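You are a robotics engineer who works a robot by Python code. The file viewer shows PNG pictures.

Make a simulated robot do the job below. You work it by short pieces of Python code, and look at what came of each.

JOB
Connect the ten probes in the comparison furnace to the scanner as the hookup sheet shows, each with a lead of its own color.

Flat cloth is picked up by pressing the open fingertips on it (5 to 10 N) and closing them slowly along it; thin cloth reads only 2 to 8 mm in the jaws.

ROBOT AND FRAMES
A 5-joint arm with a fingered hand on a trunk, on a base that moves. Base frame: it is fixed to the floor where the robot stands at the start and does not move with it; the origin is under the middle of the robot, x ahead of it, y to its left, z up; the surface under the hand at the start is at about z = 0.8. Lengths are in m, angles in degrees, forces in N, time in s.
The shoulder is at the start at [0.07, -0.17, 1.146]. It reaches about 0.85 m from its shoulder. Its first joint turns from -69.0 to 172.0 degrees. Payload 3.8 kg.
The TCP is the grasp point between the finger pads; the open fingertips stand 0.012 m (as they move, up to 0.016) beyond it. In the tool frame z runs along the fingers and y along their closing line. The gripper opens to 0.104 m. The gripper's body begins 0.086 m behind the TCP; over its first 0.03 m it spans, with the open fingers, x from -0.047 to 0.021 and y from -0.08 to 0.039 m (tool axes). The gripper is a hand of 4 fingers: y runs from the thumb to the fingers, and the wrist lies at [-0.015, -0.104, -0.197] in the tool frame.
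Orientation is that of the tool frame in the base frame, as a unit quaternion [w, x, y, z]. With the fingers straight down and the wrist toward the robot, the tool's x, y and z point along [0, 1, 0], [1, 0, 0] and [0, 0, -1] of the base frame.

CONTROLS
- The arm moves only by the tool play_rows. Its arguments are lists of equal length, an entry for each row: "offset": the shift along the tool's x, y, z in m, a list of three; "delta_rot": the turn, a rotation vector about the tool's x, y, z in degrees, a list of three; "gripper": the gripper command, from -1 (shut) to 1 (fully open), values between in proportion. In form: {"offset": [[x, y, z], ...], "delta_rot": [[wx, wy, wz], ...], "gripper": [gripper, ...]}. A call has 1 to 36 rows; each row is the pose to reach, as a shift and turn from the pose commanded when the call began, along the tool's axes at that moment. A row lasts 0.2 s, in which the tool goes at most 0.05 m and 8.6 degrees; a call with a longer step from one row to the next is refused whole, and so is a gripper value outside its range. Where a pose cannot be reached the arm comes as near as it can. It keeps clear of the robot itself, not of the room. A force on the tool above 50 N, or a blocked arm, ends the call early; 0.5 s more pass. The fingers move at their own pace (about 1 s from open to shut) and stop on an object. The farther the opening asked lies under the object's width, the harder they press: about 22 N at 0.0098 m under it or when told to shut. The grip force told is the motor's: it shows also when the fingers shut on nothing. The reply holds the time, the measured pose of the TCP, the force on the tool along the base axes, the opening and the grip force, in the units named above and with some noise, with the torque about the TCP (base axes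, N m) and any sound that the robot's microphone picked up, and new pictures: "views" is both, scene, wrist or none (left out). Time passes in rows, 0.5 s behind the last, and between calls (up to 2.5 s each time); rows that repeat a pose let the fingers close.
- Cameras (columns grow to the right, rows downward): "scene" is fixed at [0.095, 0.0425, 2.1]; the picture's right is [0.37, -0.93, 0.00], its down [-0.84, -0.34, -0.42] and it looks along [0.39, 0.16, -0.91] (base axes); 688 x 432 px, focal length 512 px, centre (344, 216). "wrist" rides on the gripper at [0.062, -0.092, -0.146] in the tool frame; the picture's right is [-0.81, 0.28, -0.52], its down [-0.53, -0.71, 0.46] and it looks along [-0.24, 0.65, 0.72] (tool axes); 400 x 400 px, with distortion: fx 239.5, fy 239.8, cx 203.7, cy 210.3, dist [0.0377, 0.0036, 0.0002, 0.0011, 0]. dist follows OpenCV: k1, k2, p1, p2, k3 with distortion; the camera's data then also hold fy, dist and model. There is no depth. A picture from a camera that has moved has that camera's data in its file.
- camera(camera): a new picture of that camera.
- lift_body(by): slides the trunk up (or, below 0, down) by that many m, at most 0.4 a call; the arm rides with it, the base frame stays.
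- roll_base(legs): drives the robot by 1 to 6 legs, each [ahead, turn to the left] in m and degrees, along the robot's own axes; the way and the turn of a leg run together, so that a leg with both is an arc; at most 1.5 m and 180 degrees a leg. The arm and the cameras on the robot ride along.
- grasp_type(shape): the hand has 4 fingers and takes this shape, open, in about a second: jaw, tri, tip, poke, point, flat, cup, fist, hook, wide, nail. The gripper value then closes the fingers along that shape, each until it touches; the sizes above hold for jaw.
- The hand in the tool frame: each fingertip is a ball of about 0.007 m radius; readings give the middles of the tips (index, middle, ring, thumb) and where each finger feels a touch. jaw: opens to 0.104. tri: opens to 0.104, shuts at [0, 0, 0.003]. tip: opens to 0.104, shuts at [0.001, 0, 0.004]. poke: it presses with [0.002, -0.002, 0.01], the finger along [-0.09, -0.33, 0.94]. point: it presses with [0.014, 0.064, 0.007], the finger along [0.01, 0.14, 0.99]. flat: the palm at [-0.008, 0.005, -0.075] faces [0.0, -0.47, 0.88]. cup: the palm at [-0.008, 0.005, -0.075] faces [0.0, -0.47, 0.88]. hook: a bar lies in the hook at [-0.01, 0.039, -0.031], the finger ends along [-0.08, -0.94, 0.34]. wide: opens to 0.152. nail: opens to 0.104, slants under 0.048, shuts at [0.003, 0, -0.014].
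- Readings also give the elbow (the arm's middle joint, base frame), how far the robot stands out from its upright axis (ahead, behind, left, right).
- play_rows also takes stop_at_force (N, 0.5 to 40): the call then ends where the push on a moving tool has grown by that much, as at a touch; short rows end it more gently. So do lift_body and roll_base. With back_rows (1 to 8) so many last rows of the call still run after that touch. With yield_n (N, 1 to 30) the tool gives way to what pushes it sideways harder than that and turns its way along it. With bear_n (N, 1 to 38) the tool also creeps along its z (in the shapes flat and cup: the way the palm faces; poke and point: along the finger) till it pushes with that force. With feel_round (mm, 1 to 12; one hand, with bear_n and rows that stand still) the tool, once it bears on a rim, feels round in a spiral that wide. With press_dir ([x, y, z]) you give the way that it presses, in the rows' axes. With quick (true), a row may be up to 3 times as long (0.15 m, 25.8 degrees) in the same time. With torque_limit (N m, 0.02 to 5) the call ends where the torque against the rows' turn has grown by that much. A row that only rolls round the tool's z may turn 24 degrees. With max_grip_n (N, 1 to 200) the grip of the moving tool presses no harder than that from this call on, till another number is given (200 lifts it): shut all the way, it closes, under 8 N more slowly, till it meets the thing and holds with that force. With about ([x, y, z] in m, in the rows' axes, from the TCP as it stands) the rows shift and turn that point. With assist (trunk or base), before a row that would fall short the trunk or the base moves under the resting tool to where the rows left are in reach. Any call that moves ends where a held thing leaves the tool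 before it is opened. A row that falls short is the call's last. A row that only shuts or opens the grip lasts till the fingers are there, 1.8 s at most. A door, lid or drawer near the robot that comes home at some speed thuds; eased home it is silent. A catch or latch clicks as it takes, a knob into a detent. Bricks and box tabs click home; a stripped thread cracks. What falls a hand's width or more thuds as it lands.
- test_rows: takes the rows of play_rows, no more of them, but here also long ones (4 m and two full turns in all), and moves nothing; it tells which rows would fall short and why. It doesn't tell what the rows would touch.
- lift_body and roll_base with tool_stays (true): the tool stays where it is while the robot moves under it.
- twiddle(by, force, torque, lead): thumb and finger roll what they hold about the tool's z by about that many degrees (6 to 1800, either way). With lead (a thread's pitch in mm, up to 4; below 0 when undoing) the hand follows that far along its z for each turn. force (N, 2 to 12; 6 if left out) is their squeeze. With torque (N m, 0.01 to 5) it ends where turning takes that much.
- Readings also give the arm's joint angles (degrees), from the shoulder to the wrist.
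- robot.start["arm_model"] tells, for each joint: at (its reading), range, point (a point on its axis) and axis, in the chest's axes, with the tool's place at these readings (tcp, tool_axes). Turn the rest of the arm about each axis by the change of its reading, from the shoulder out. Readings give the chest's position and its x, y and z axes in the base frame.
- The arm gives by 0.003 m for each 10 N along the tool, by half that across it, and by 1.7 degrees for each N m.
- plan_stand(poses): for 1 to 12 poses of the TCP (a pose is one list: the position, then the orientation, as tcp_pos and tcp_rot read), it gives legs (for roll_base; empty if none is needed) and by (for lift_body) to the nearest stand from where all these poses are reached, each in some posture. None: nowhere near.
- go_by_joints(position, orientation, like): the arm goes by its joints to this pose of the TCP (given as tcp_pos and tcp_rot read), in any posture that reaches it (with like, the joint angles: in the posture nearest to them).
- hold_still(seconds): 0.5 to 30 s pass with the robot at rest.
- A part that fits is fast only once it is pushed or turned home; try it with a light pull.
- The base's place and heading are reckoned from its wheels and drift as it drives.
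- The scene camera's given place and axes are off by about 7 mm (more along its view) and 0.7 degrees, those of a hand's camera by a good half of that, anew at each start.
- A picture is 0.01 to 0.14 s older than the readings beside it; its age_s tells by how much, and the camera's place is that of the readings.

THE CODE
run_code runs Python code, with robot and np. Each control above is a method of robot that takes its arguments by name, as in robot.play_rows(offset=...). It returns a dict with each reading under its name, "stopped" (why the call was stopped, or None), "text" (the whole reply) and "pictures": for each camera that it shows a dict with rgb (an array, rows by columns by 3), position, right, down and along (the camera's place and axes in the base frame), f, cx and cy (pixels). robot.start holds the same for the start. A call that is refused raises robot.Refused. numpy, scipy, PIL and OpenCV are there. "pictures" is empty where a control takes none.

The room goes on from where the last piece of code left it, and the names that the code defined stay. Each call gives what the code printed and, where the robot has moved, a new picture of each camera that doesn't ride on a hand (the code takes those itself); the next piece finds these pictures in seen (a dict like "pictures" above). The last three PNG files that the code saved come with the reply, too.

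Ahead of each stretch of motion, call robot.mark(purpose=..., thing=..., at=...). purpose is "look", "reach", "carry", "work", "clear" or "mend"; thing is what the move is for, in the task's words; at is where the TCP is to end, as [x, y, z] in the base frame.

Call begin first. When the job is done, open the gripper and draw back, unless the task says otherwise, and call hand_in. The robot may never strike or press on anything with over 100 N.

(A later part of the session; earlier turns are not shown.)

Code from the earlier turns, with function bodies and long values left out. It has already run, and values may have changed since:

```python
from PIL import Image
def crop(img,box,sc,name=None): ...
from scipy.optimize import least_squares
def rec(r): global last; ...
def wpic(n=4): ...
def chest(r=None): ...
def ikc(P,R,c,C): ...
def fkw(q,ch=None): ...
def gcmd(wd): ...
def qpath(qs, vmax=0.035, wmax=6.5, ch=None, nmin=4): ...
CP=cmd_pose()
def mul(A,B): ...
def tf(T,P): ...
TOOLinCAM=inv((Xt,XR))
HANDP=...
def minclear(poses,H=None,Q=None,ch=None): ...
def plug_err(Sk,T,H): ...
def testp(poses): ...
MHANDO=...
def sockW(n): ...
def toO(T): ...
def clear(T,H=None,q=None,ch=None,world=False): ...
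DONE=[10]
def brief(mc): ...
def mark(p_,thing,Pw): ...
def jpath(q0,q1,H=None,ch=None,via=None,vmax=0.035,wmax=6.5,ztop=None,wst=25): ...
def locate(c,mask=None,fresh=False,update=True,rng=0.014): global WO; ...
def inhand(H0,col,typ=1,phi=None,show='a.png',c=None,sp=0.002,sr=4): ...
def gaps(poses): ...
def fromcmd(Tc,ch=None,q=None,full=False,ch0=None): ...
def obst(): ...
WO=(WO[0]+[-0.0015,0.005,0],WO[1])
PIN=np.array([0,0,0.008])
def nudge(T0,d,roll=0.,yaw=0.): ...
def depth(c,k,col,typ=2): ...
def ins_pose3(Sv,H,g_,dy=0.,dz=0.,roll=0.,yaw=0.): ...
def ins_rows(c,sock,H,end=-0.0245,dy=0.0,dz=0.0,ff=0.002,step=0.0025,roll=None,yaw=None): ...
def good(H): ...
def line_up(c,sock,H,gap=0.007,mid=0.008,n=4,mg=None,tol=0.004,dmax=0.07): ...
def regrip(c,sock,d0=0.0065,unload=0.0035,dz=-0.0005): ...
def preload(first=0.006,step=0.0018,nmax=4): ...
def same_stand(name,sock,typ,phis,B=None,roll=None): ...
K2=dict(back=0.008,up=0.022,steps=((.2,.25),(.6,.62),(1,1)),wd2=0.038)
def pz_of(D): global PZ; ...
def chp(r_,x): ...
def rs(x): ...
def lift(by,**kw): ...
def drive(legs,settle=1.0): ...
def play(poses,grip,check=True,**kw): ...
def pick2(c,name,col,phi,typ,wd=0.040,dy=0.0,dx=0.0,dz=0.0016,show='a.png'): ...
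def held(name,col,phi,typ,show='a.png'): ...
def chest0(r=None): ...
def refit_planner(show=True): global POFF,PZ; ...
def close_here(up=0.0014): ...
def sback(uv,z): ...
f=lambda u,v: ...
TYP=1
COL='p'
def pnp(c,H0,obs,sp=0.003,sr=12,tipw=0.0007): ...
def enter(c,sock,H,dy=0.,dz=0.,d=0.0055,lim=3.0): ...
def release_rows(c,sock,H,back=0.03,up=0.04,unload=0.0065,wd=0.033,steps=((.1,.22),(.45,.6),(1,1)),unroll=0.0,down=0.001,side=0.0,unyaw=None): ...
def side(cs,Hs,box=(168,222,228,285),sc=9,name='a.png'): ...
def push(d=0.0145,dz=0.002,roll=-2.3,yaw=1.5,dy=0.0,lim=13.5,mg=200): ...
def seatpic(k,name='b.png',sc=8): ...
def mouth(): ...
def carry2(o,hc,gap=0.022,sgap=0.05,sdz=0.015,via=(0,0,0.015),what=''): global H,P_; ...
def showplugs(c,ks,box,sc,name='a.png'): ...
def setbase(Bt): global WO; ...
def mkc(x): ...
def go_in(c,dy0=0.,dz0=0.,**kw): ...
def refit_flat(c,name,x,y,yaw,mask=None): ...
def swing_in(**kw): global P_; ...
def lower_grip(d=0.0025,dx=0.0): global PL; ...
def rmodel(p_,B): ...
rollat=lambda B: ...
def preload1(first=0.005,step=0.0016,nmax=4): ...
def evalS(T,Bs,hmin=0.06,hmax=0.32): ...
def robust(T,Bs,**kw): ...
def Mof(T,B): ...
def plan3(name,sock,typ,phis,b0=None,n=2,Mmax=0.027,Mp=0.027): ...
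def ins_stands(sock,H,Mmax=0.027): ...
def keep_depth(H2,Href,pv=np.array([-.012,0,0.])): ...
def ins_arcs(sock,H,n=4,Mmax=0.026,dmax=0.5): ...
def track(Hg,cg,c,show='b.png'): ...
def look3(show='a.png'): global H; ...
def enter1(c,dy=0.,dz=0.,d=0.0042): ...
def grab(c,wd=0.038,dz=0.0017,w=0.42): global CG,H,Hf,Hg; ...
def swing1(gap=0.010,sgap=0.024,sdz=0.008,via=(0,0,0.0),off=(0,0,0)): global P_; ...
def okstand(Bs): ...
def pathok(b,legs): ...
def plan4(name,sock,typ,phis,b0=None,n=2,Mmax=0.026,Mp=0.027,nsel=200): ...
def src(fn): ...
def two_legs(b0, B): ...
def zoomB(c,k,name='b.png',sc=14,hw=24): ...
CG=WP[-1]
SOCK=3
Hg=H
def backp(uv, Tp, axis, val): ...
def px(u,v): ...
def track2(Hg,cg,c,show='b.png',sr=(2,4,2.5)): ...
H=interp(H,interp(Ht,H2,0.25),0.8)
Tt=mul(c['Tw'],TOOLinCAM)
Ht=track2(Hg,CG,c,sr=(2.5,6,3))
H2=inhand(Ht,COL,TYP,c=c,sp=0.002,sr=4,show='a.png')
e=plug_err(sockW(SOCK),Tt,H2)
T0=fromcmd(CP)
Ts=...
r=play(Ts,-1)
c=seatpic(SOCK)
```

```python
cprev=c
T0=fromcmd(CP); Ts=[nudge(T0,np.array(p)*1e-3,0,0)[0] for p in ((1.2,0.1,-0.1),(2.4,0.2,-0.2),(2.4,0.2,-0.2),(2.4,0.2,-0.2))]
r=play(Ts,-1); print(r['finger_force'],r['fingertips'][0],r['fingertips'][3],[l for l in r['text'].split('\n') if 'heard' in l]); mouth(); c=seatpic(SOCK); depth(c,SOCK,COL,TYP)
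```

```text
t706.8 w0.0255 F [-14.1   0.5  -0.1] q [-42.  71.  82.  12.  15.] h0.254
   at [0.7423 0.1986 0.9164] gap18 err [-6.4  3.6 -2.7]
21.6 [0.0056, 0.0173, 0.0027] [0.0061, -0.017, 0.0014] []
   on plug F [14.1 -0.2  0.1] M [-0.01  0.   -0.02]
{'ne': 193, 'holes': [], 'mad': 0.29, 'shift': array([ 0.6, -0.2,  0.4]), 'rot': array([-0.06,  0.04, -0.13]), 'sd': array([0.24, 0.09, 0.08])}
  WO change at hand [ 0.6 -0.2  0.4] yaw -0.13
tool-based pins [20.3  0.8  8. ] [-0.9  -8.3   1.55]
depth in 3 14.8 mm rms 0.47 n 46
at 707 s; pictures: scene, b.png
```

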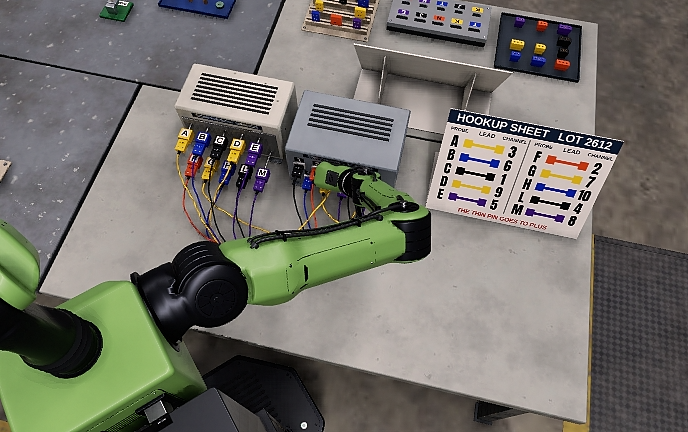

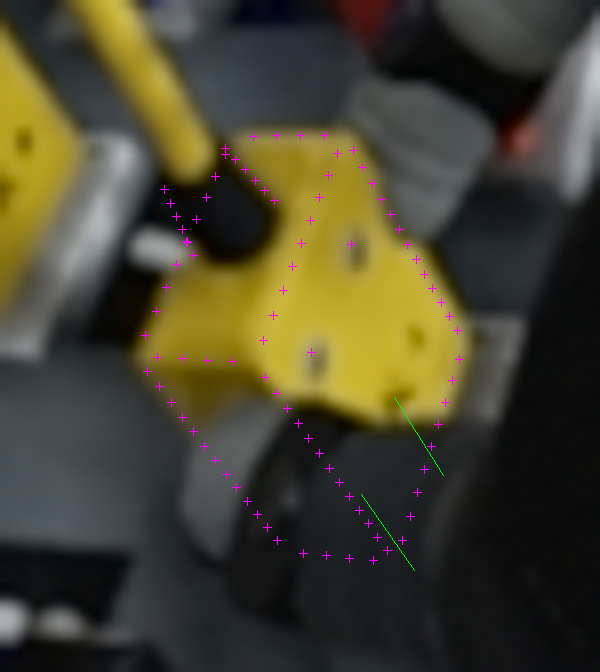

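```python
DONE.append(3)
Pr,Gr=release_rows(c,SOCK,H,unload=0.008,unroll=0.8,unyaw=-1.0,side=0.001,down=0.004,wd=0.032,back=0.010,up=0.026,steps=K2['steps'])
for T in Pr: print(tf(WO,T[0]).round(4),ikc(*T,*chest())[0].round(0),brief(clear(T)))
q1=ikc(*Pr[-1],*chest())[0]
# search a nearby joint pose that takes the hand back and up
def fq(q,tgt): return np.r_[(tf(WO,fkw(q)[0])-tgt)*1000,(q-q1)*0.25,np.clip(q[1]-74,0,None)*5,np.clip(8-q[4],0,None)*5]
for tgt in ([0.60,0.17,0.985],[0.58,0.15,0.98],[0.60,0.12,0.98],[0.56,0.16,1.0]):
    q=least_squares(lambda q:fq(q,np.array(tgt)),q1).x; T=fkw(q); print(tgt,q.round(0),tf(WO,T[0]).round(3),brief(clear(T,None,q)),gaps([T]))
```

```text
[0.7413 0.1958 0.9155] [-43.  71.  82.  12.  17.] {'scan': (0.006, 5), 'plugs': (-0.002, 0)}
[0.7413 0.1958 0.9155] [-43.  71.  82.  12.  17.] {'scan': (0.006, 5), 'plugs': (-0.002, 0)}
[0.7393 0.1958 0.922 ] [-45.  75.  83.  13.  20.] {'scan': (0.007, 5), 'plugs': (0.001, 0)}
[0.7353 0.1958 0.9316] [-48.  80.  81.  19.  25.] {'scan': (0.009, 5), 'plugs': (0.009, 0)}
[nan nan nan] [nan nan nan nan nan] {}
Traceback (most recent call last):
  File "code426", line 8, in <module>
    q=least_squares(lambda q:fq(q,np.array(tgt)),q1).x; T=fkw(q); print(tgt,q.round(0),tf(WO,T[0]).round(3),brief(clear(T,None,q)),gaps([T]))
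      ~~~~~~~~~~~~~^^^^^^^^^^^^^^^^^^^^^^^^^^^^^^^^^
ValueError: Initial guess is outside of provided bounds
at 707 s; pictures: none, as the robot has not moved
```

```python
Pr,Gr=release_rows(c,SOCK,H,unload=0.008,unroll=0.8,unyaw=-1.0,side=0.001,down=0.004,wd=0.033,back=0.003,up=0.004,steps=((0.0,0.0),(1,1)))
Gr=Gr[:len(Pr)]
for T in Pr: print(tf(WO,T[0]).round(4),ikc(*T,*chest())[0].round(0),brief(clear(T)))
print(Gr,testp(Pr),gaps(Pr),HANDP[5],last['trunk travel left (down, up)'])
q1=ikc(*Pr[-1],*chest())[0]; ch=chest()
for dz in (0.01,0.02,0.04,0.07):
    ch2=(ch[0]+ch[1][:,2]*dz,ch[1]); print(dz,brief(clear(fkw(q1,ch2),None,q1,ch2)))
def fq(q,tgt): return np.r_[(tf(WO,fkw(q,ch2)[0])-tgt)*1000,(q-q1)*0.25,np.clip(q[1]-72,0,None)*5,np.clip(8-q[4],0,None)*5]
for tgt in ([0.60,0.17,1.0],[0.58,0.15,1.0],[0.60,0.12,1.0],[0.56,0.16,1.0]):
    q=least_squares(lambda q:fq(q,np.array(tgt)),q1).x; T=fkw(q,ch2); print(tgt,q.round(0),tf(WO,T[0]).round(3),brief(clear(T,None,q,ch2)))
```

```text
[0.7413 0.1958 0.9155] [-43.  71.  82.  12.  17.] {'scan': (0.006, 5), 'plugs': (-0.002, 0)}
[0.7413 0.1958 0.9155] [-43.  71.  82.  12.  17.] {'scan': (0.006, 5), 'plugs': (-0.002, 0)}
[0.7413 0.1958 0.9155] [-43.  71.  82.  12.  17.] {'scan': (0.006, 5), 'plugs': (-0.002, 0)}
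[0.7383 0.1958 0.9195] [-45.  74.  83.  12.  19.] {'scan': (0.008, 5), 'plugs': (-0.001, 0)}
[-1, -0.3653846153846153, -0.3653846153846153, -0.3653846153846153] every row is in reach [16, 16, 16, 16, 16] [-0.028  0.025 -0.028  0.01 ] [-0.852, 0.088]
0.01 {'scan': (0.008, 5), 'plugs': (0.007, 0)}
0.02 {'scan': (0.009, 5), 'plugs': (0.017, 0)}
0.04 {'scan': (0.015, 1), 'plugs': (0.037, 0)}
0.07 {'scan': (0.02, 0)}
[0.6, 0.17, 1.0] [-56.  72.  72.  58.  23.] [0.6   0.171 0.999] {}
[0.58, 0.15, 1.0] [-58.  72.  71.  62.  24.] [0.58  0.151 0.999] {}
[0.6, 0.12, 1.0] [-58.  72.  65.  64.  24.] [0.6   0.121 0.998] {}
[0.56, 0.16, 1.0] [-60.  72.  74.  61.  24.] [0.56  0.161 0.999] {}
at 707 s; pictures: scene
```

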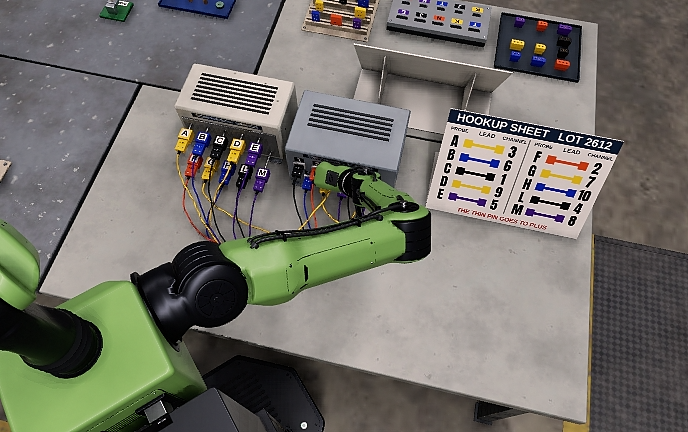

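```python
mark('clear','yellow plug seated in channel 3',np.array([0.738,0.196,0.98]))
r=play([Pr[0],Pr[1],Pr[3]],[Gr[0],Gr[1],Gr[3]]); print(r['finger_force'],r['grip_width'])
c1=wpic(4)
if not r['stopped'] and r['grip_width']>0.028 and np.abs(r['wrist_force']).max()<3:
    r=lift(0.06)
c2=wpic(8); Image.fromarray(np.hstack([c1['rgb'],c2['rgb']]).astype(np.uint8)).resize((1400,700),Image.BICUBIC).save('b.png')
```

```text
t708.3 w0.0313 F [0.5 0.2 0. ] q [-44.  73.  83.  12.  19.] h0.254
   at [0.739  0.1977 0.9163] gap20 err [ 0.8  1.9 -3.2]
0.0 0.0313
t709.6 w0.0328 F [ 0.5  0.2 -0.2] q [-44.  73.  83.  12.  19.] h0.314
   at [0.7396 0.198  0.9762] gap21 err [ 0.6  0.2 -0.2]
at 710 s; pictures: scene, b.png
```

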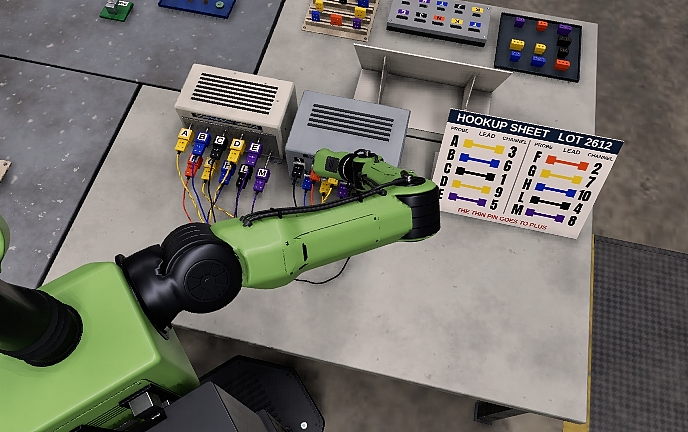

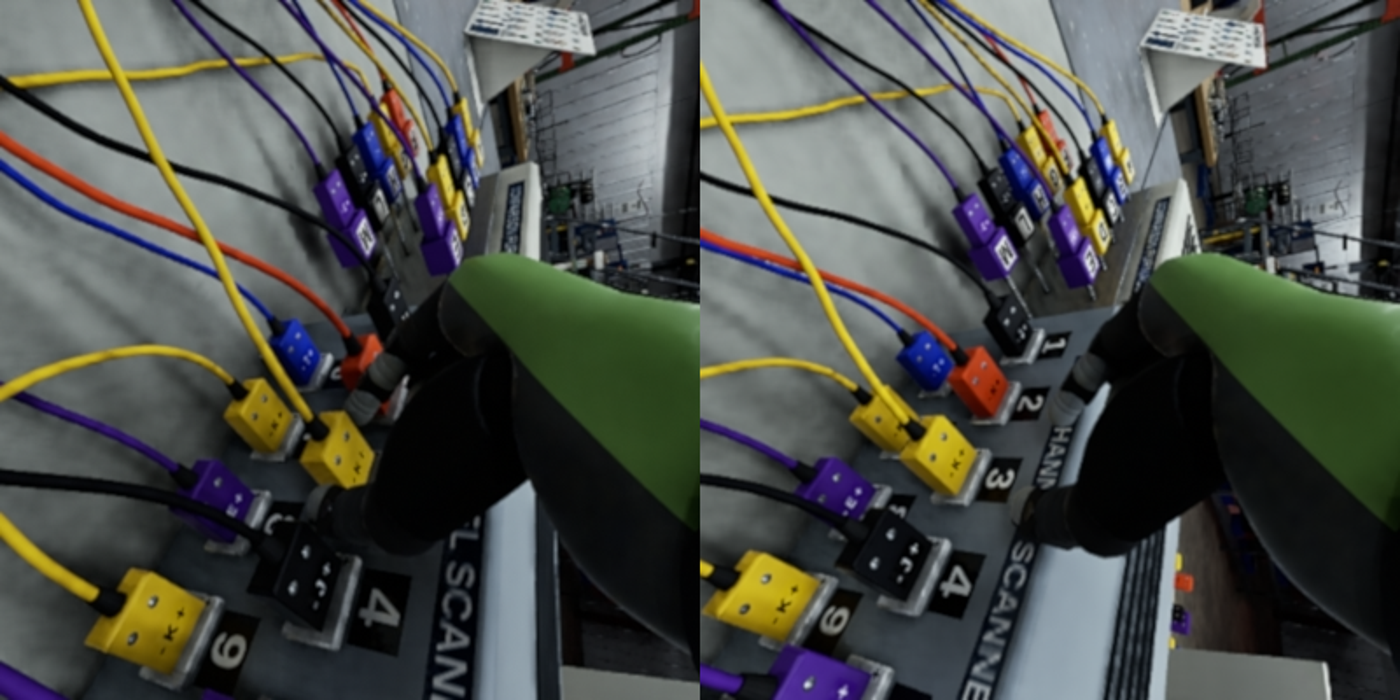

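```python
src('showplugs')
COLS={1:'k',2:'r',3:'y',4:'k',5:'p',6:'b',7:'y',8:'p',9:'y',10:'b','A':'y','B':'b','C':'k','D':'y','E':'p','F':'r','G':'y','H':'b','L':'k','M':'p'}
locate(c1,MHANDO); locate(c2,MHANDO)
for cc,ks in ((c1,(4,6,7,8,9)),(c2,(1,2,3,4,6,8,9))):
    for k in ks:
        try: depth(cc,k,COLS[k],1)
        except Exception as e: print(k,e)
showplugs(c2,(1,2,3,4,6,7,8,9),(0,150,220,400),4,'a.png'); showplugs(c1,(3,4,6,7,8,9),(30,170,250,400),4,'b.png')
```

```text
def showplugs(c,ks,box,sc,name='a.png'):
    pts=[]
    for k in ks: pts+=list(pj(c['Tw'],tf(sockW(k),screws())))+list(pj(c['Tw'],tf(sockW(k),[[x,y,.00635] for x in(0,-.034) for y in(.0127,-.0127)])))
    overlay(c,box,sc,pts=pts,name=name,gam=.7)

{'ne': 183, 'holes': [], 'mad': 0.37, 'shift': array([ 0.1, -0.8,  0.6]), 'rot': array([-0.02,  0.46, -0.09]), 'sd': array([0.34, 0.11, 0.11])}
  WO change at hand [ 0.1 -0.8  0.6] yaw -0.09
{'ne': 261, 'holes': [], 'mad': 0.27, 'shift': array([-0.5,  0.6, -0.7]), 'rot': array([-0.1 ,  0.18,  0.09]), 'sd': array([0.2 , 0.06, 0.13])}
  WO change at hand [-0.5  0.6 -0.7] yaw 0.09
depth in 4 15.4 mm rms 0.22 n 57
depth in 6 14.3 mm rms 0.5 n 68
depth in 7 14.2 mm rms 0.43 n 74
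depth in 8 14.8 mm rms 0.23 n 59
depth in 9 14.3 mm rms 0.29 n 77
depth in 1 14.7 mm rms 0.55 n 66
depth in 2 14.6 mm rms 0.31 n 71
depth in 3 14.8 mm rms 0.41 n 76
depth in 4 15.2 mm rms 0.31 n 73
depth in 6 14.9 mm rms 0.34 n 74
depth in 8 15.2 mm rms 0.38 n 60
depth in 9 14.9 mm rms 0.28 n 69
at 710 s; pictures: a.png, b.png
```

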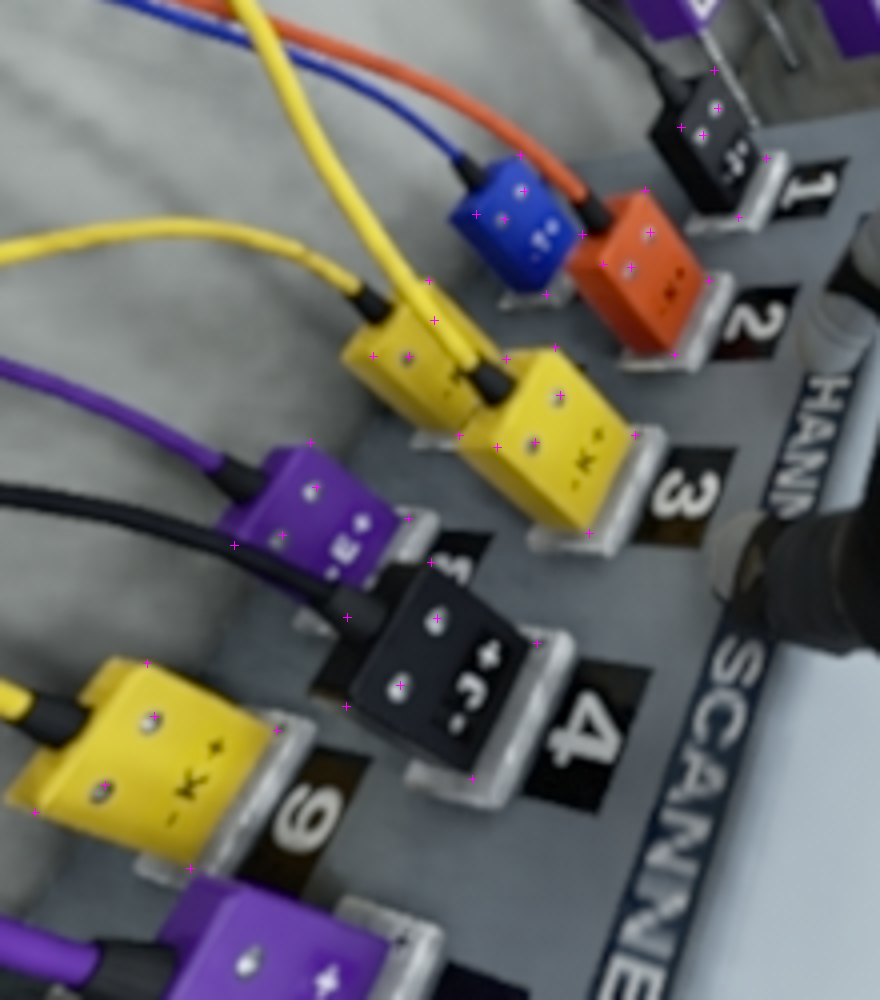

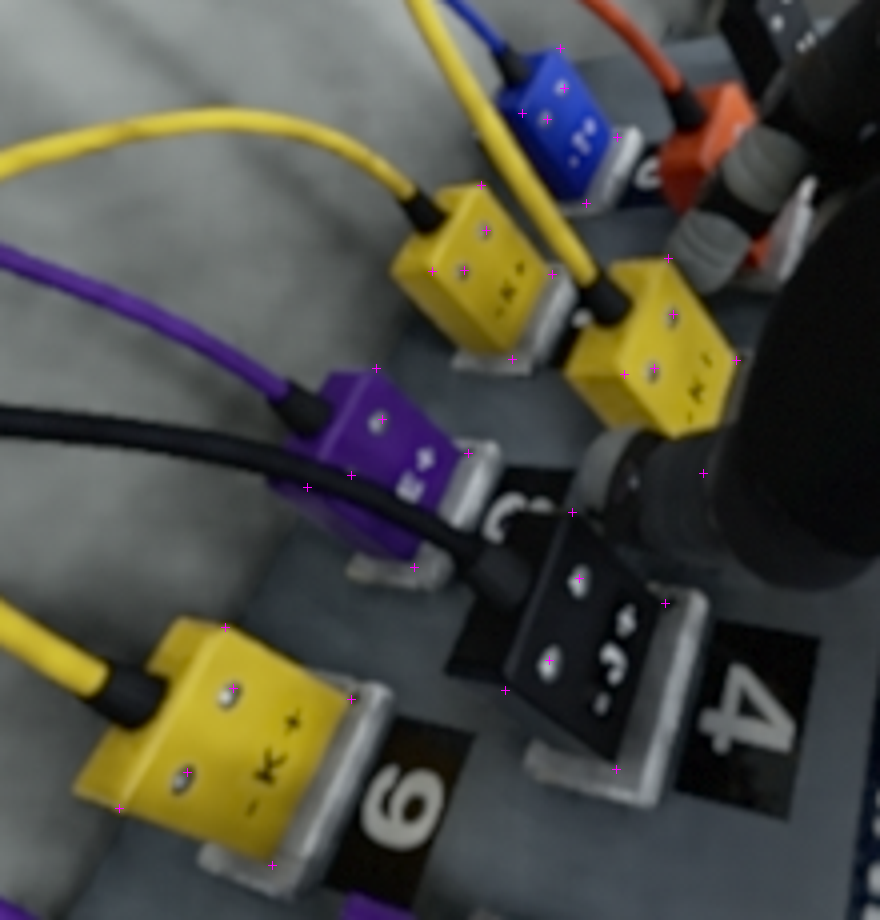

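```python
q0=fromcmd(CP,full=True)[1]; ch2=chest(); q1=q0.copy()
def fq(q,tgt): return np.r_[(tf(WO,fkw(q,ch2)[0])-tgt)*1000,(q-q1)*0.25,np.clip(q[1]-68,0,None)*5,np.clip(12-q[4],0,None)*5,np.clip(-58-q[0],0,None)*5]
for tgt in ([0.58,0.12,1.0],[0.56,0.08,0.99],[0.55,0.15,0.99]):
    q=least_squares(lambda q:fq(q,np.array(tgt)),q1).x; Q=qpath(q0+np.outer(np.linspace(0,1,8),q-q0)); P_=[fkw(q_) for q_ in Q]
    print(tgt,q.round(0),len(Q),brief(minclear(P_,None,Q)),gaps(P_),testp(P_)); print('  ',[tf(WO,T[0]).round(3).tolist() for T in P_[::2]])
```

```text
[0.58, 0.12, 1.0] [-56.  68.  62.  74.  23.] 9 {'scan': (0.02, 1, 0), 'plugs': (0.044, 1, 2)} [21, 22, 23, 25, 26, 27, 28, 28, 28, 28] every row is in reach
   [[0.734, 0.195, 0.974], [0.699, 0.182, 0.966], [0.652, 0.162, 0.969], [0.604, 0.135, 0.985], [0.58, 0.121, 0.998]]
[0.56, 0.08, 0.99] [-58.  66.  57.  75.  29.] 9 {'scan': (0.021, 1, 0), 'plugs': (0.04, 1, 2)} [21, 22, 24, 26, 27, 28, 29, 29, 29, 29] every row is in reach
   [[0.733, 0.193, 0.973], [0.692, 0.169, 0.96], [0.638, 0.134, 0.96], [0.585, 0.098, 0.976], [0.561, 0.081, 0.989]]
[0.55, 0.15, 0.99] [-58.  67.  70.  67.  28.] 9 {'scan': (0.022, 1, 0), 'plugs': (0.045, 1, 1)} [21, 21, 22, 23, 24, 24, 25, 25, 25, 25] every row is in reach
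   [[0.732, 0.197, 0.974], [0.688, 0.191, 0.964], [0.633, 0.18, 0.964], [0.578, 0.162, 0.977], [0.551, 0.151, 0.989]]
at 710 s; pictures: scene
```

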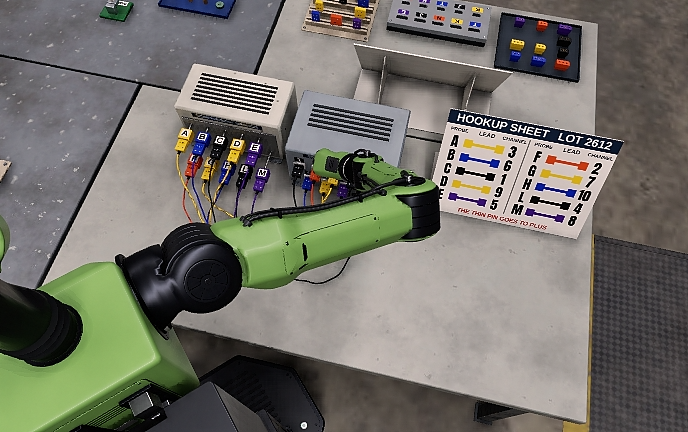

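```python
qe=np.array([-54.,58,121,-80,74]); Q,P_=jpath(q0,qe,None,via=np.array([0,0,0.005]))
print(len(Q),Q.min(0).round(0),Q.max(0).round(0),brief(minclear(P_,None,Q)),gaps(P_),testp(P_)); print([tf(WO,T[0]).round(3).tolist() for T in P_[::2]])
if testp(P_).startswith('every') and Q[:,1].max()<79 and max(gaps(P_))<28:
    mark('clear','finished hookup',tf(WO,P_[-1][0]))
    n=len(P_); G_=[gcmd(0.033)+(1-gcmd(0.033))*min(1,max(0,(i-2)/(n-6))) for i in range(n)]
    r=play(P_,G_)
    c=wpic(8); crop(c['rgb'],(0,0,400,400),2,'a.png')
```

```text
16 [-55.  58.  85. -80.  20.] [-45.  75. 121.   9.  74.] {'scan': (0.017, 0, 0), 'plugs': (0.035, 0, 3)} [20, 16, 11, 7, 6, 7, 10, 12, 12] every row is in reach
[[0.736, 0.196, 0.974], [0.714, 0.187, 0.963], [0.681, 0.172, 0.958], [0.647, 0.157, 0.958], [0.617, 0.142, 0.96], [0.588, 0.127, 0.961], [0.561, 0.115, 0.962], [0.538, 0.105, 0.962]]
t713.3 w0.0924 F [ 0.   0.3 -0.2] q [-53.  57. 120. -80.  73.] h0.314
   at [0.5369 0.1063 0.9594] gap14 err [ 3.5  2.8 -2.5]
at 717 s; pictures: scene, a.png
```

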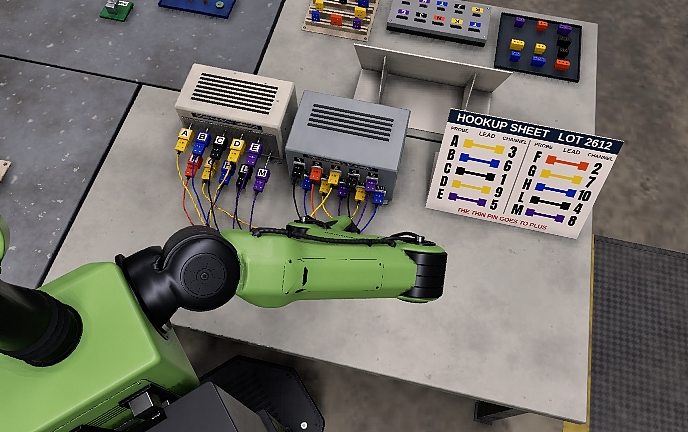

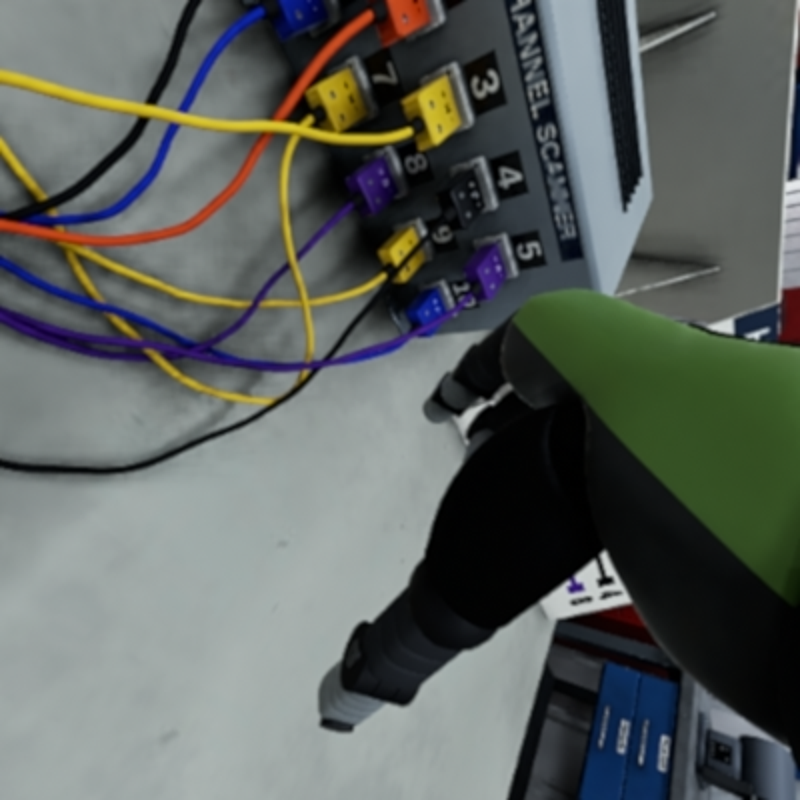

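```python
ims=[robot.camera(camera='scene')['pictures']['scene']['rgb'].astype(float) for _ in range(8)]; s=np.mean(ims,0).astype(np.uint8)
a=Image.fromarray(s[105:235,165:405]).resize((1440,780),Image.LANCZOS); a.save('a.png')
s0=robot.start['pictures']['scene']['rgb'] if 'scene' in robot.start['pictures'] else None
b=Image.fromarray(s[100:245,420:630]).resize((840,580),Image.LANCZOS); b.save('b.png')
if s0 is not None: Image.fromarray(np.vstack([s0[:260].astype(np.uint8),s[:260]])).resize((1376,1040),Image.BICUBIC).save('c.png')
locate(c,MHANDO)
for k in (3,4,5,7,8,9,10):
    try: depth(c,k,COLS[k],1)
    except Exception as e: print(k,e)
```

```text
{'ne': 122, 'holes': [], 'mad': 0.12, 'shift': array([ 0.1,  1.2, -7.4]), 'rot': array([-0.01, -1.8 , -0.2 ]), 'sd': array([0.44, 0.89, 0.85])}
  WO change at hand [ 0.1  1.2 -7.4] yaw -0.20
depth in 3 14.1 mm rms 0.43 n 76
depth in 4 15.5 mm rms 0.28 n 62
depth in 5 16.1 mm rms 0.2 n 70
depth in 7 17.2 mm rms 0.42 n 56
depth in 8 17.2 mm rms 0.23 n 67
depth in 9 17.0 mm rms 0.52 n 71
depth in 10 17.1 mm rms 0.4 n 72
at 722 s; pictures: a.png, b.png, c.png
```

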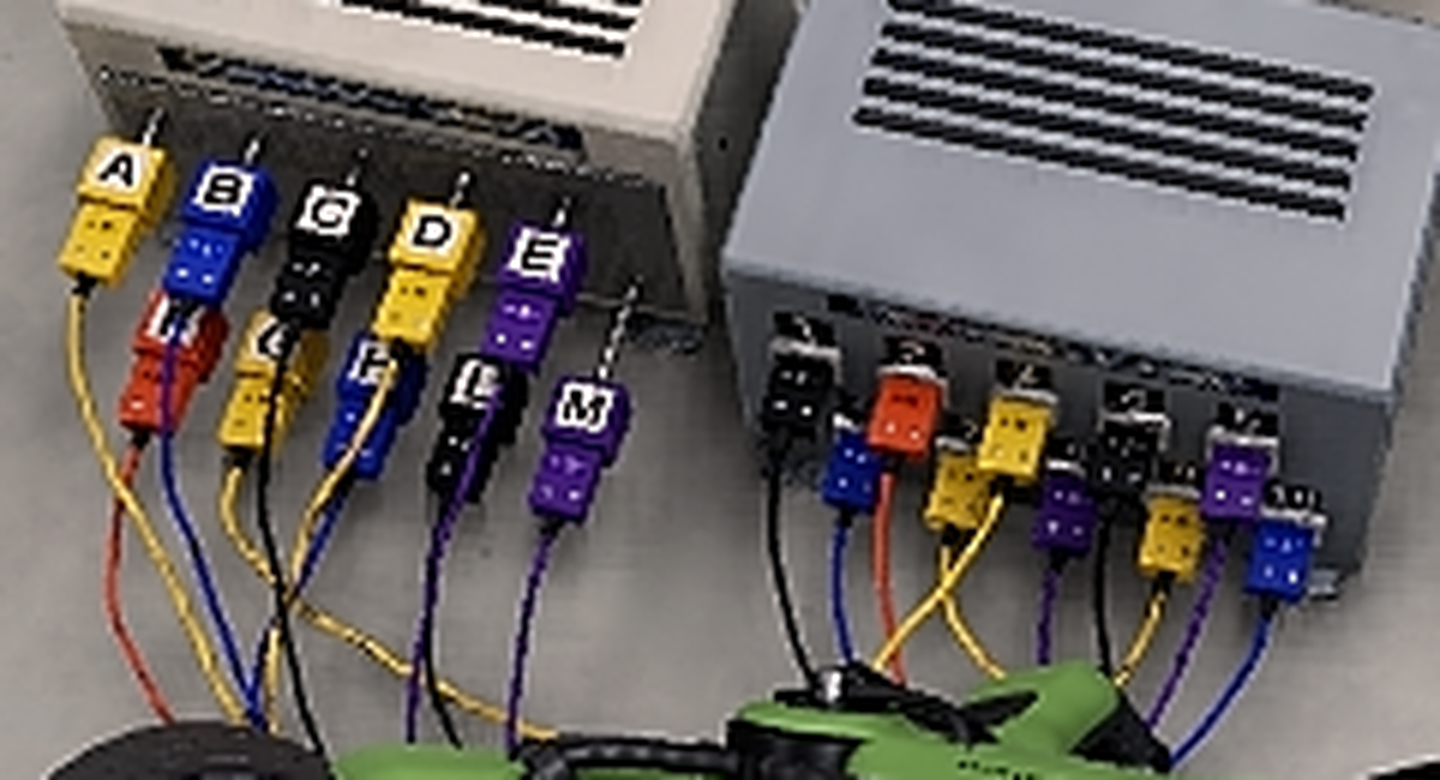

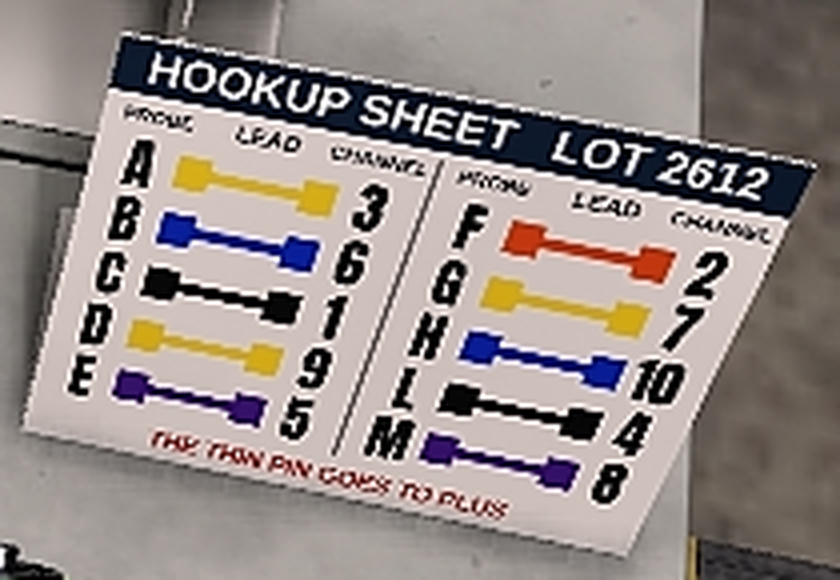

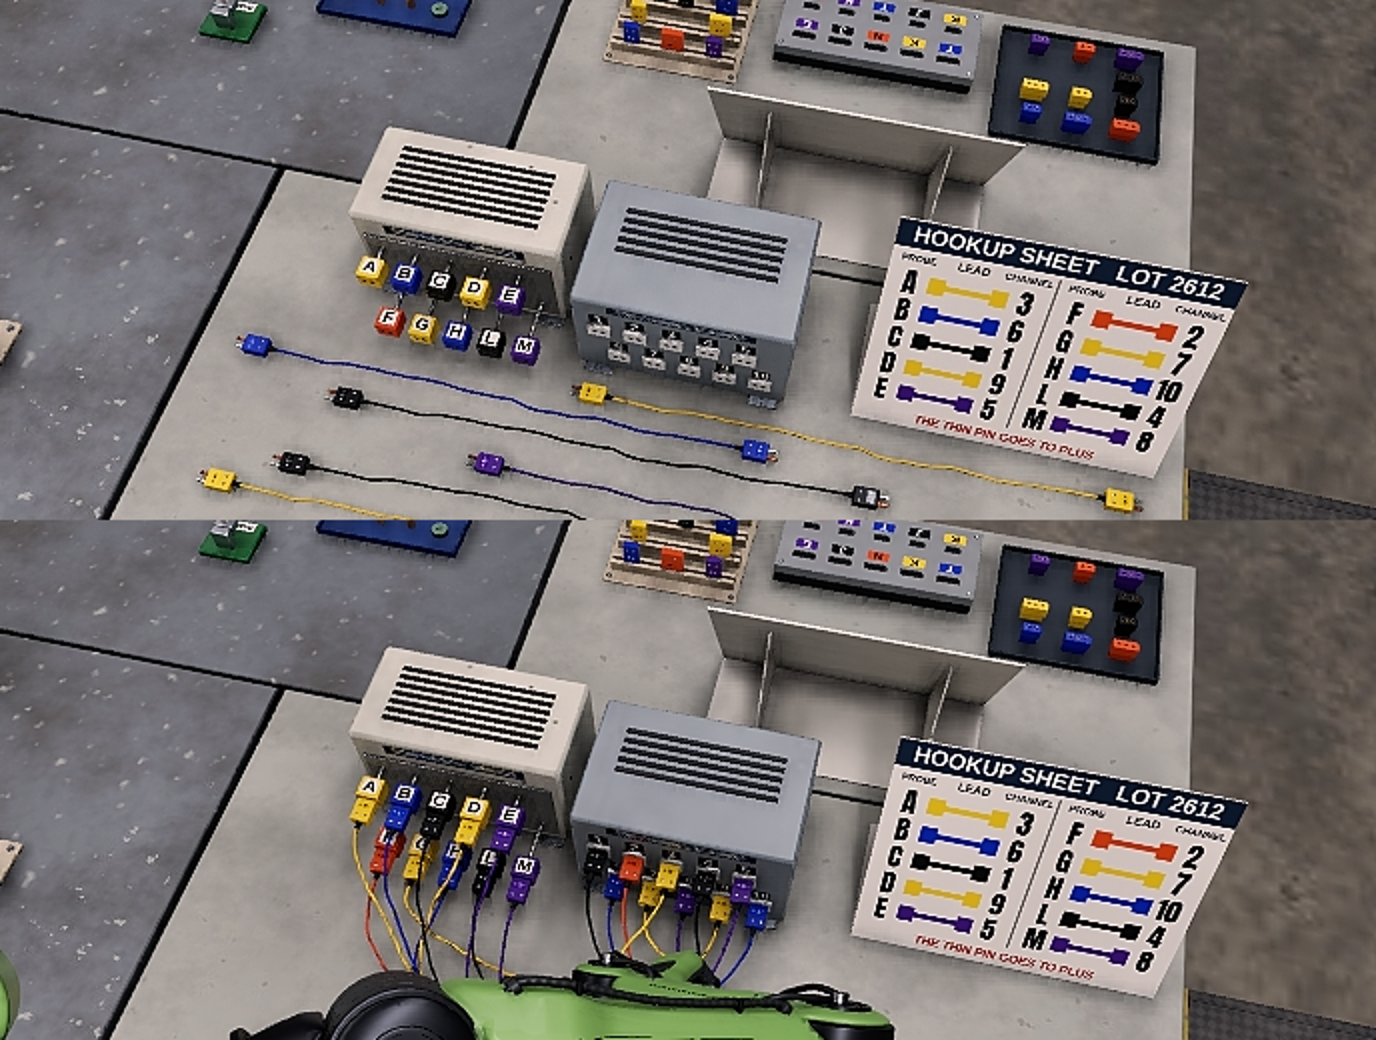

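Request:
hand_in()

```text
Handed in.
```

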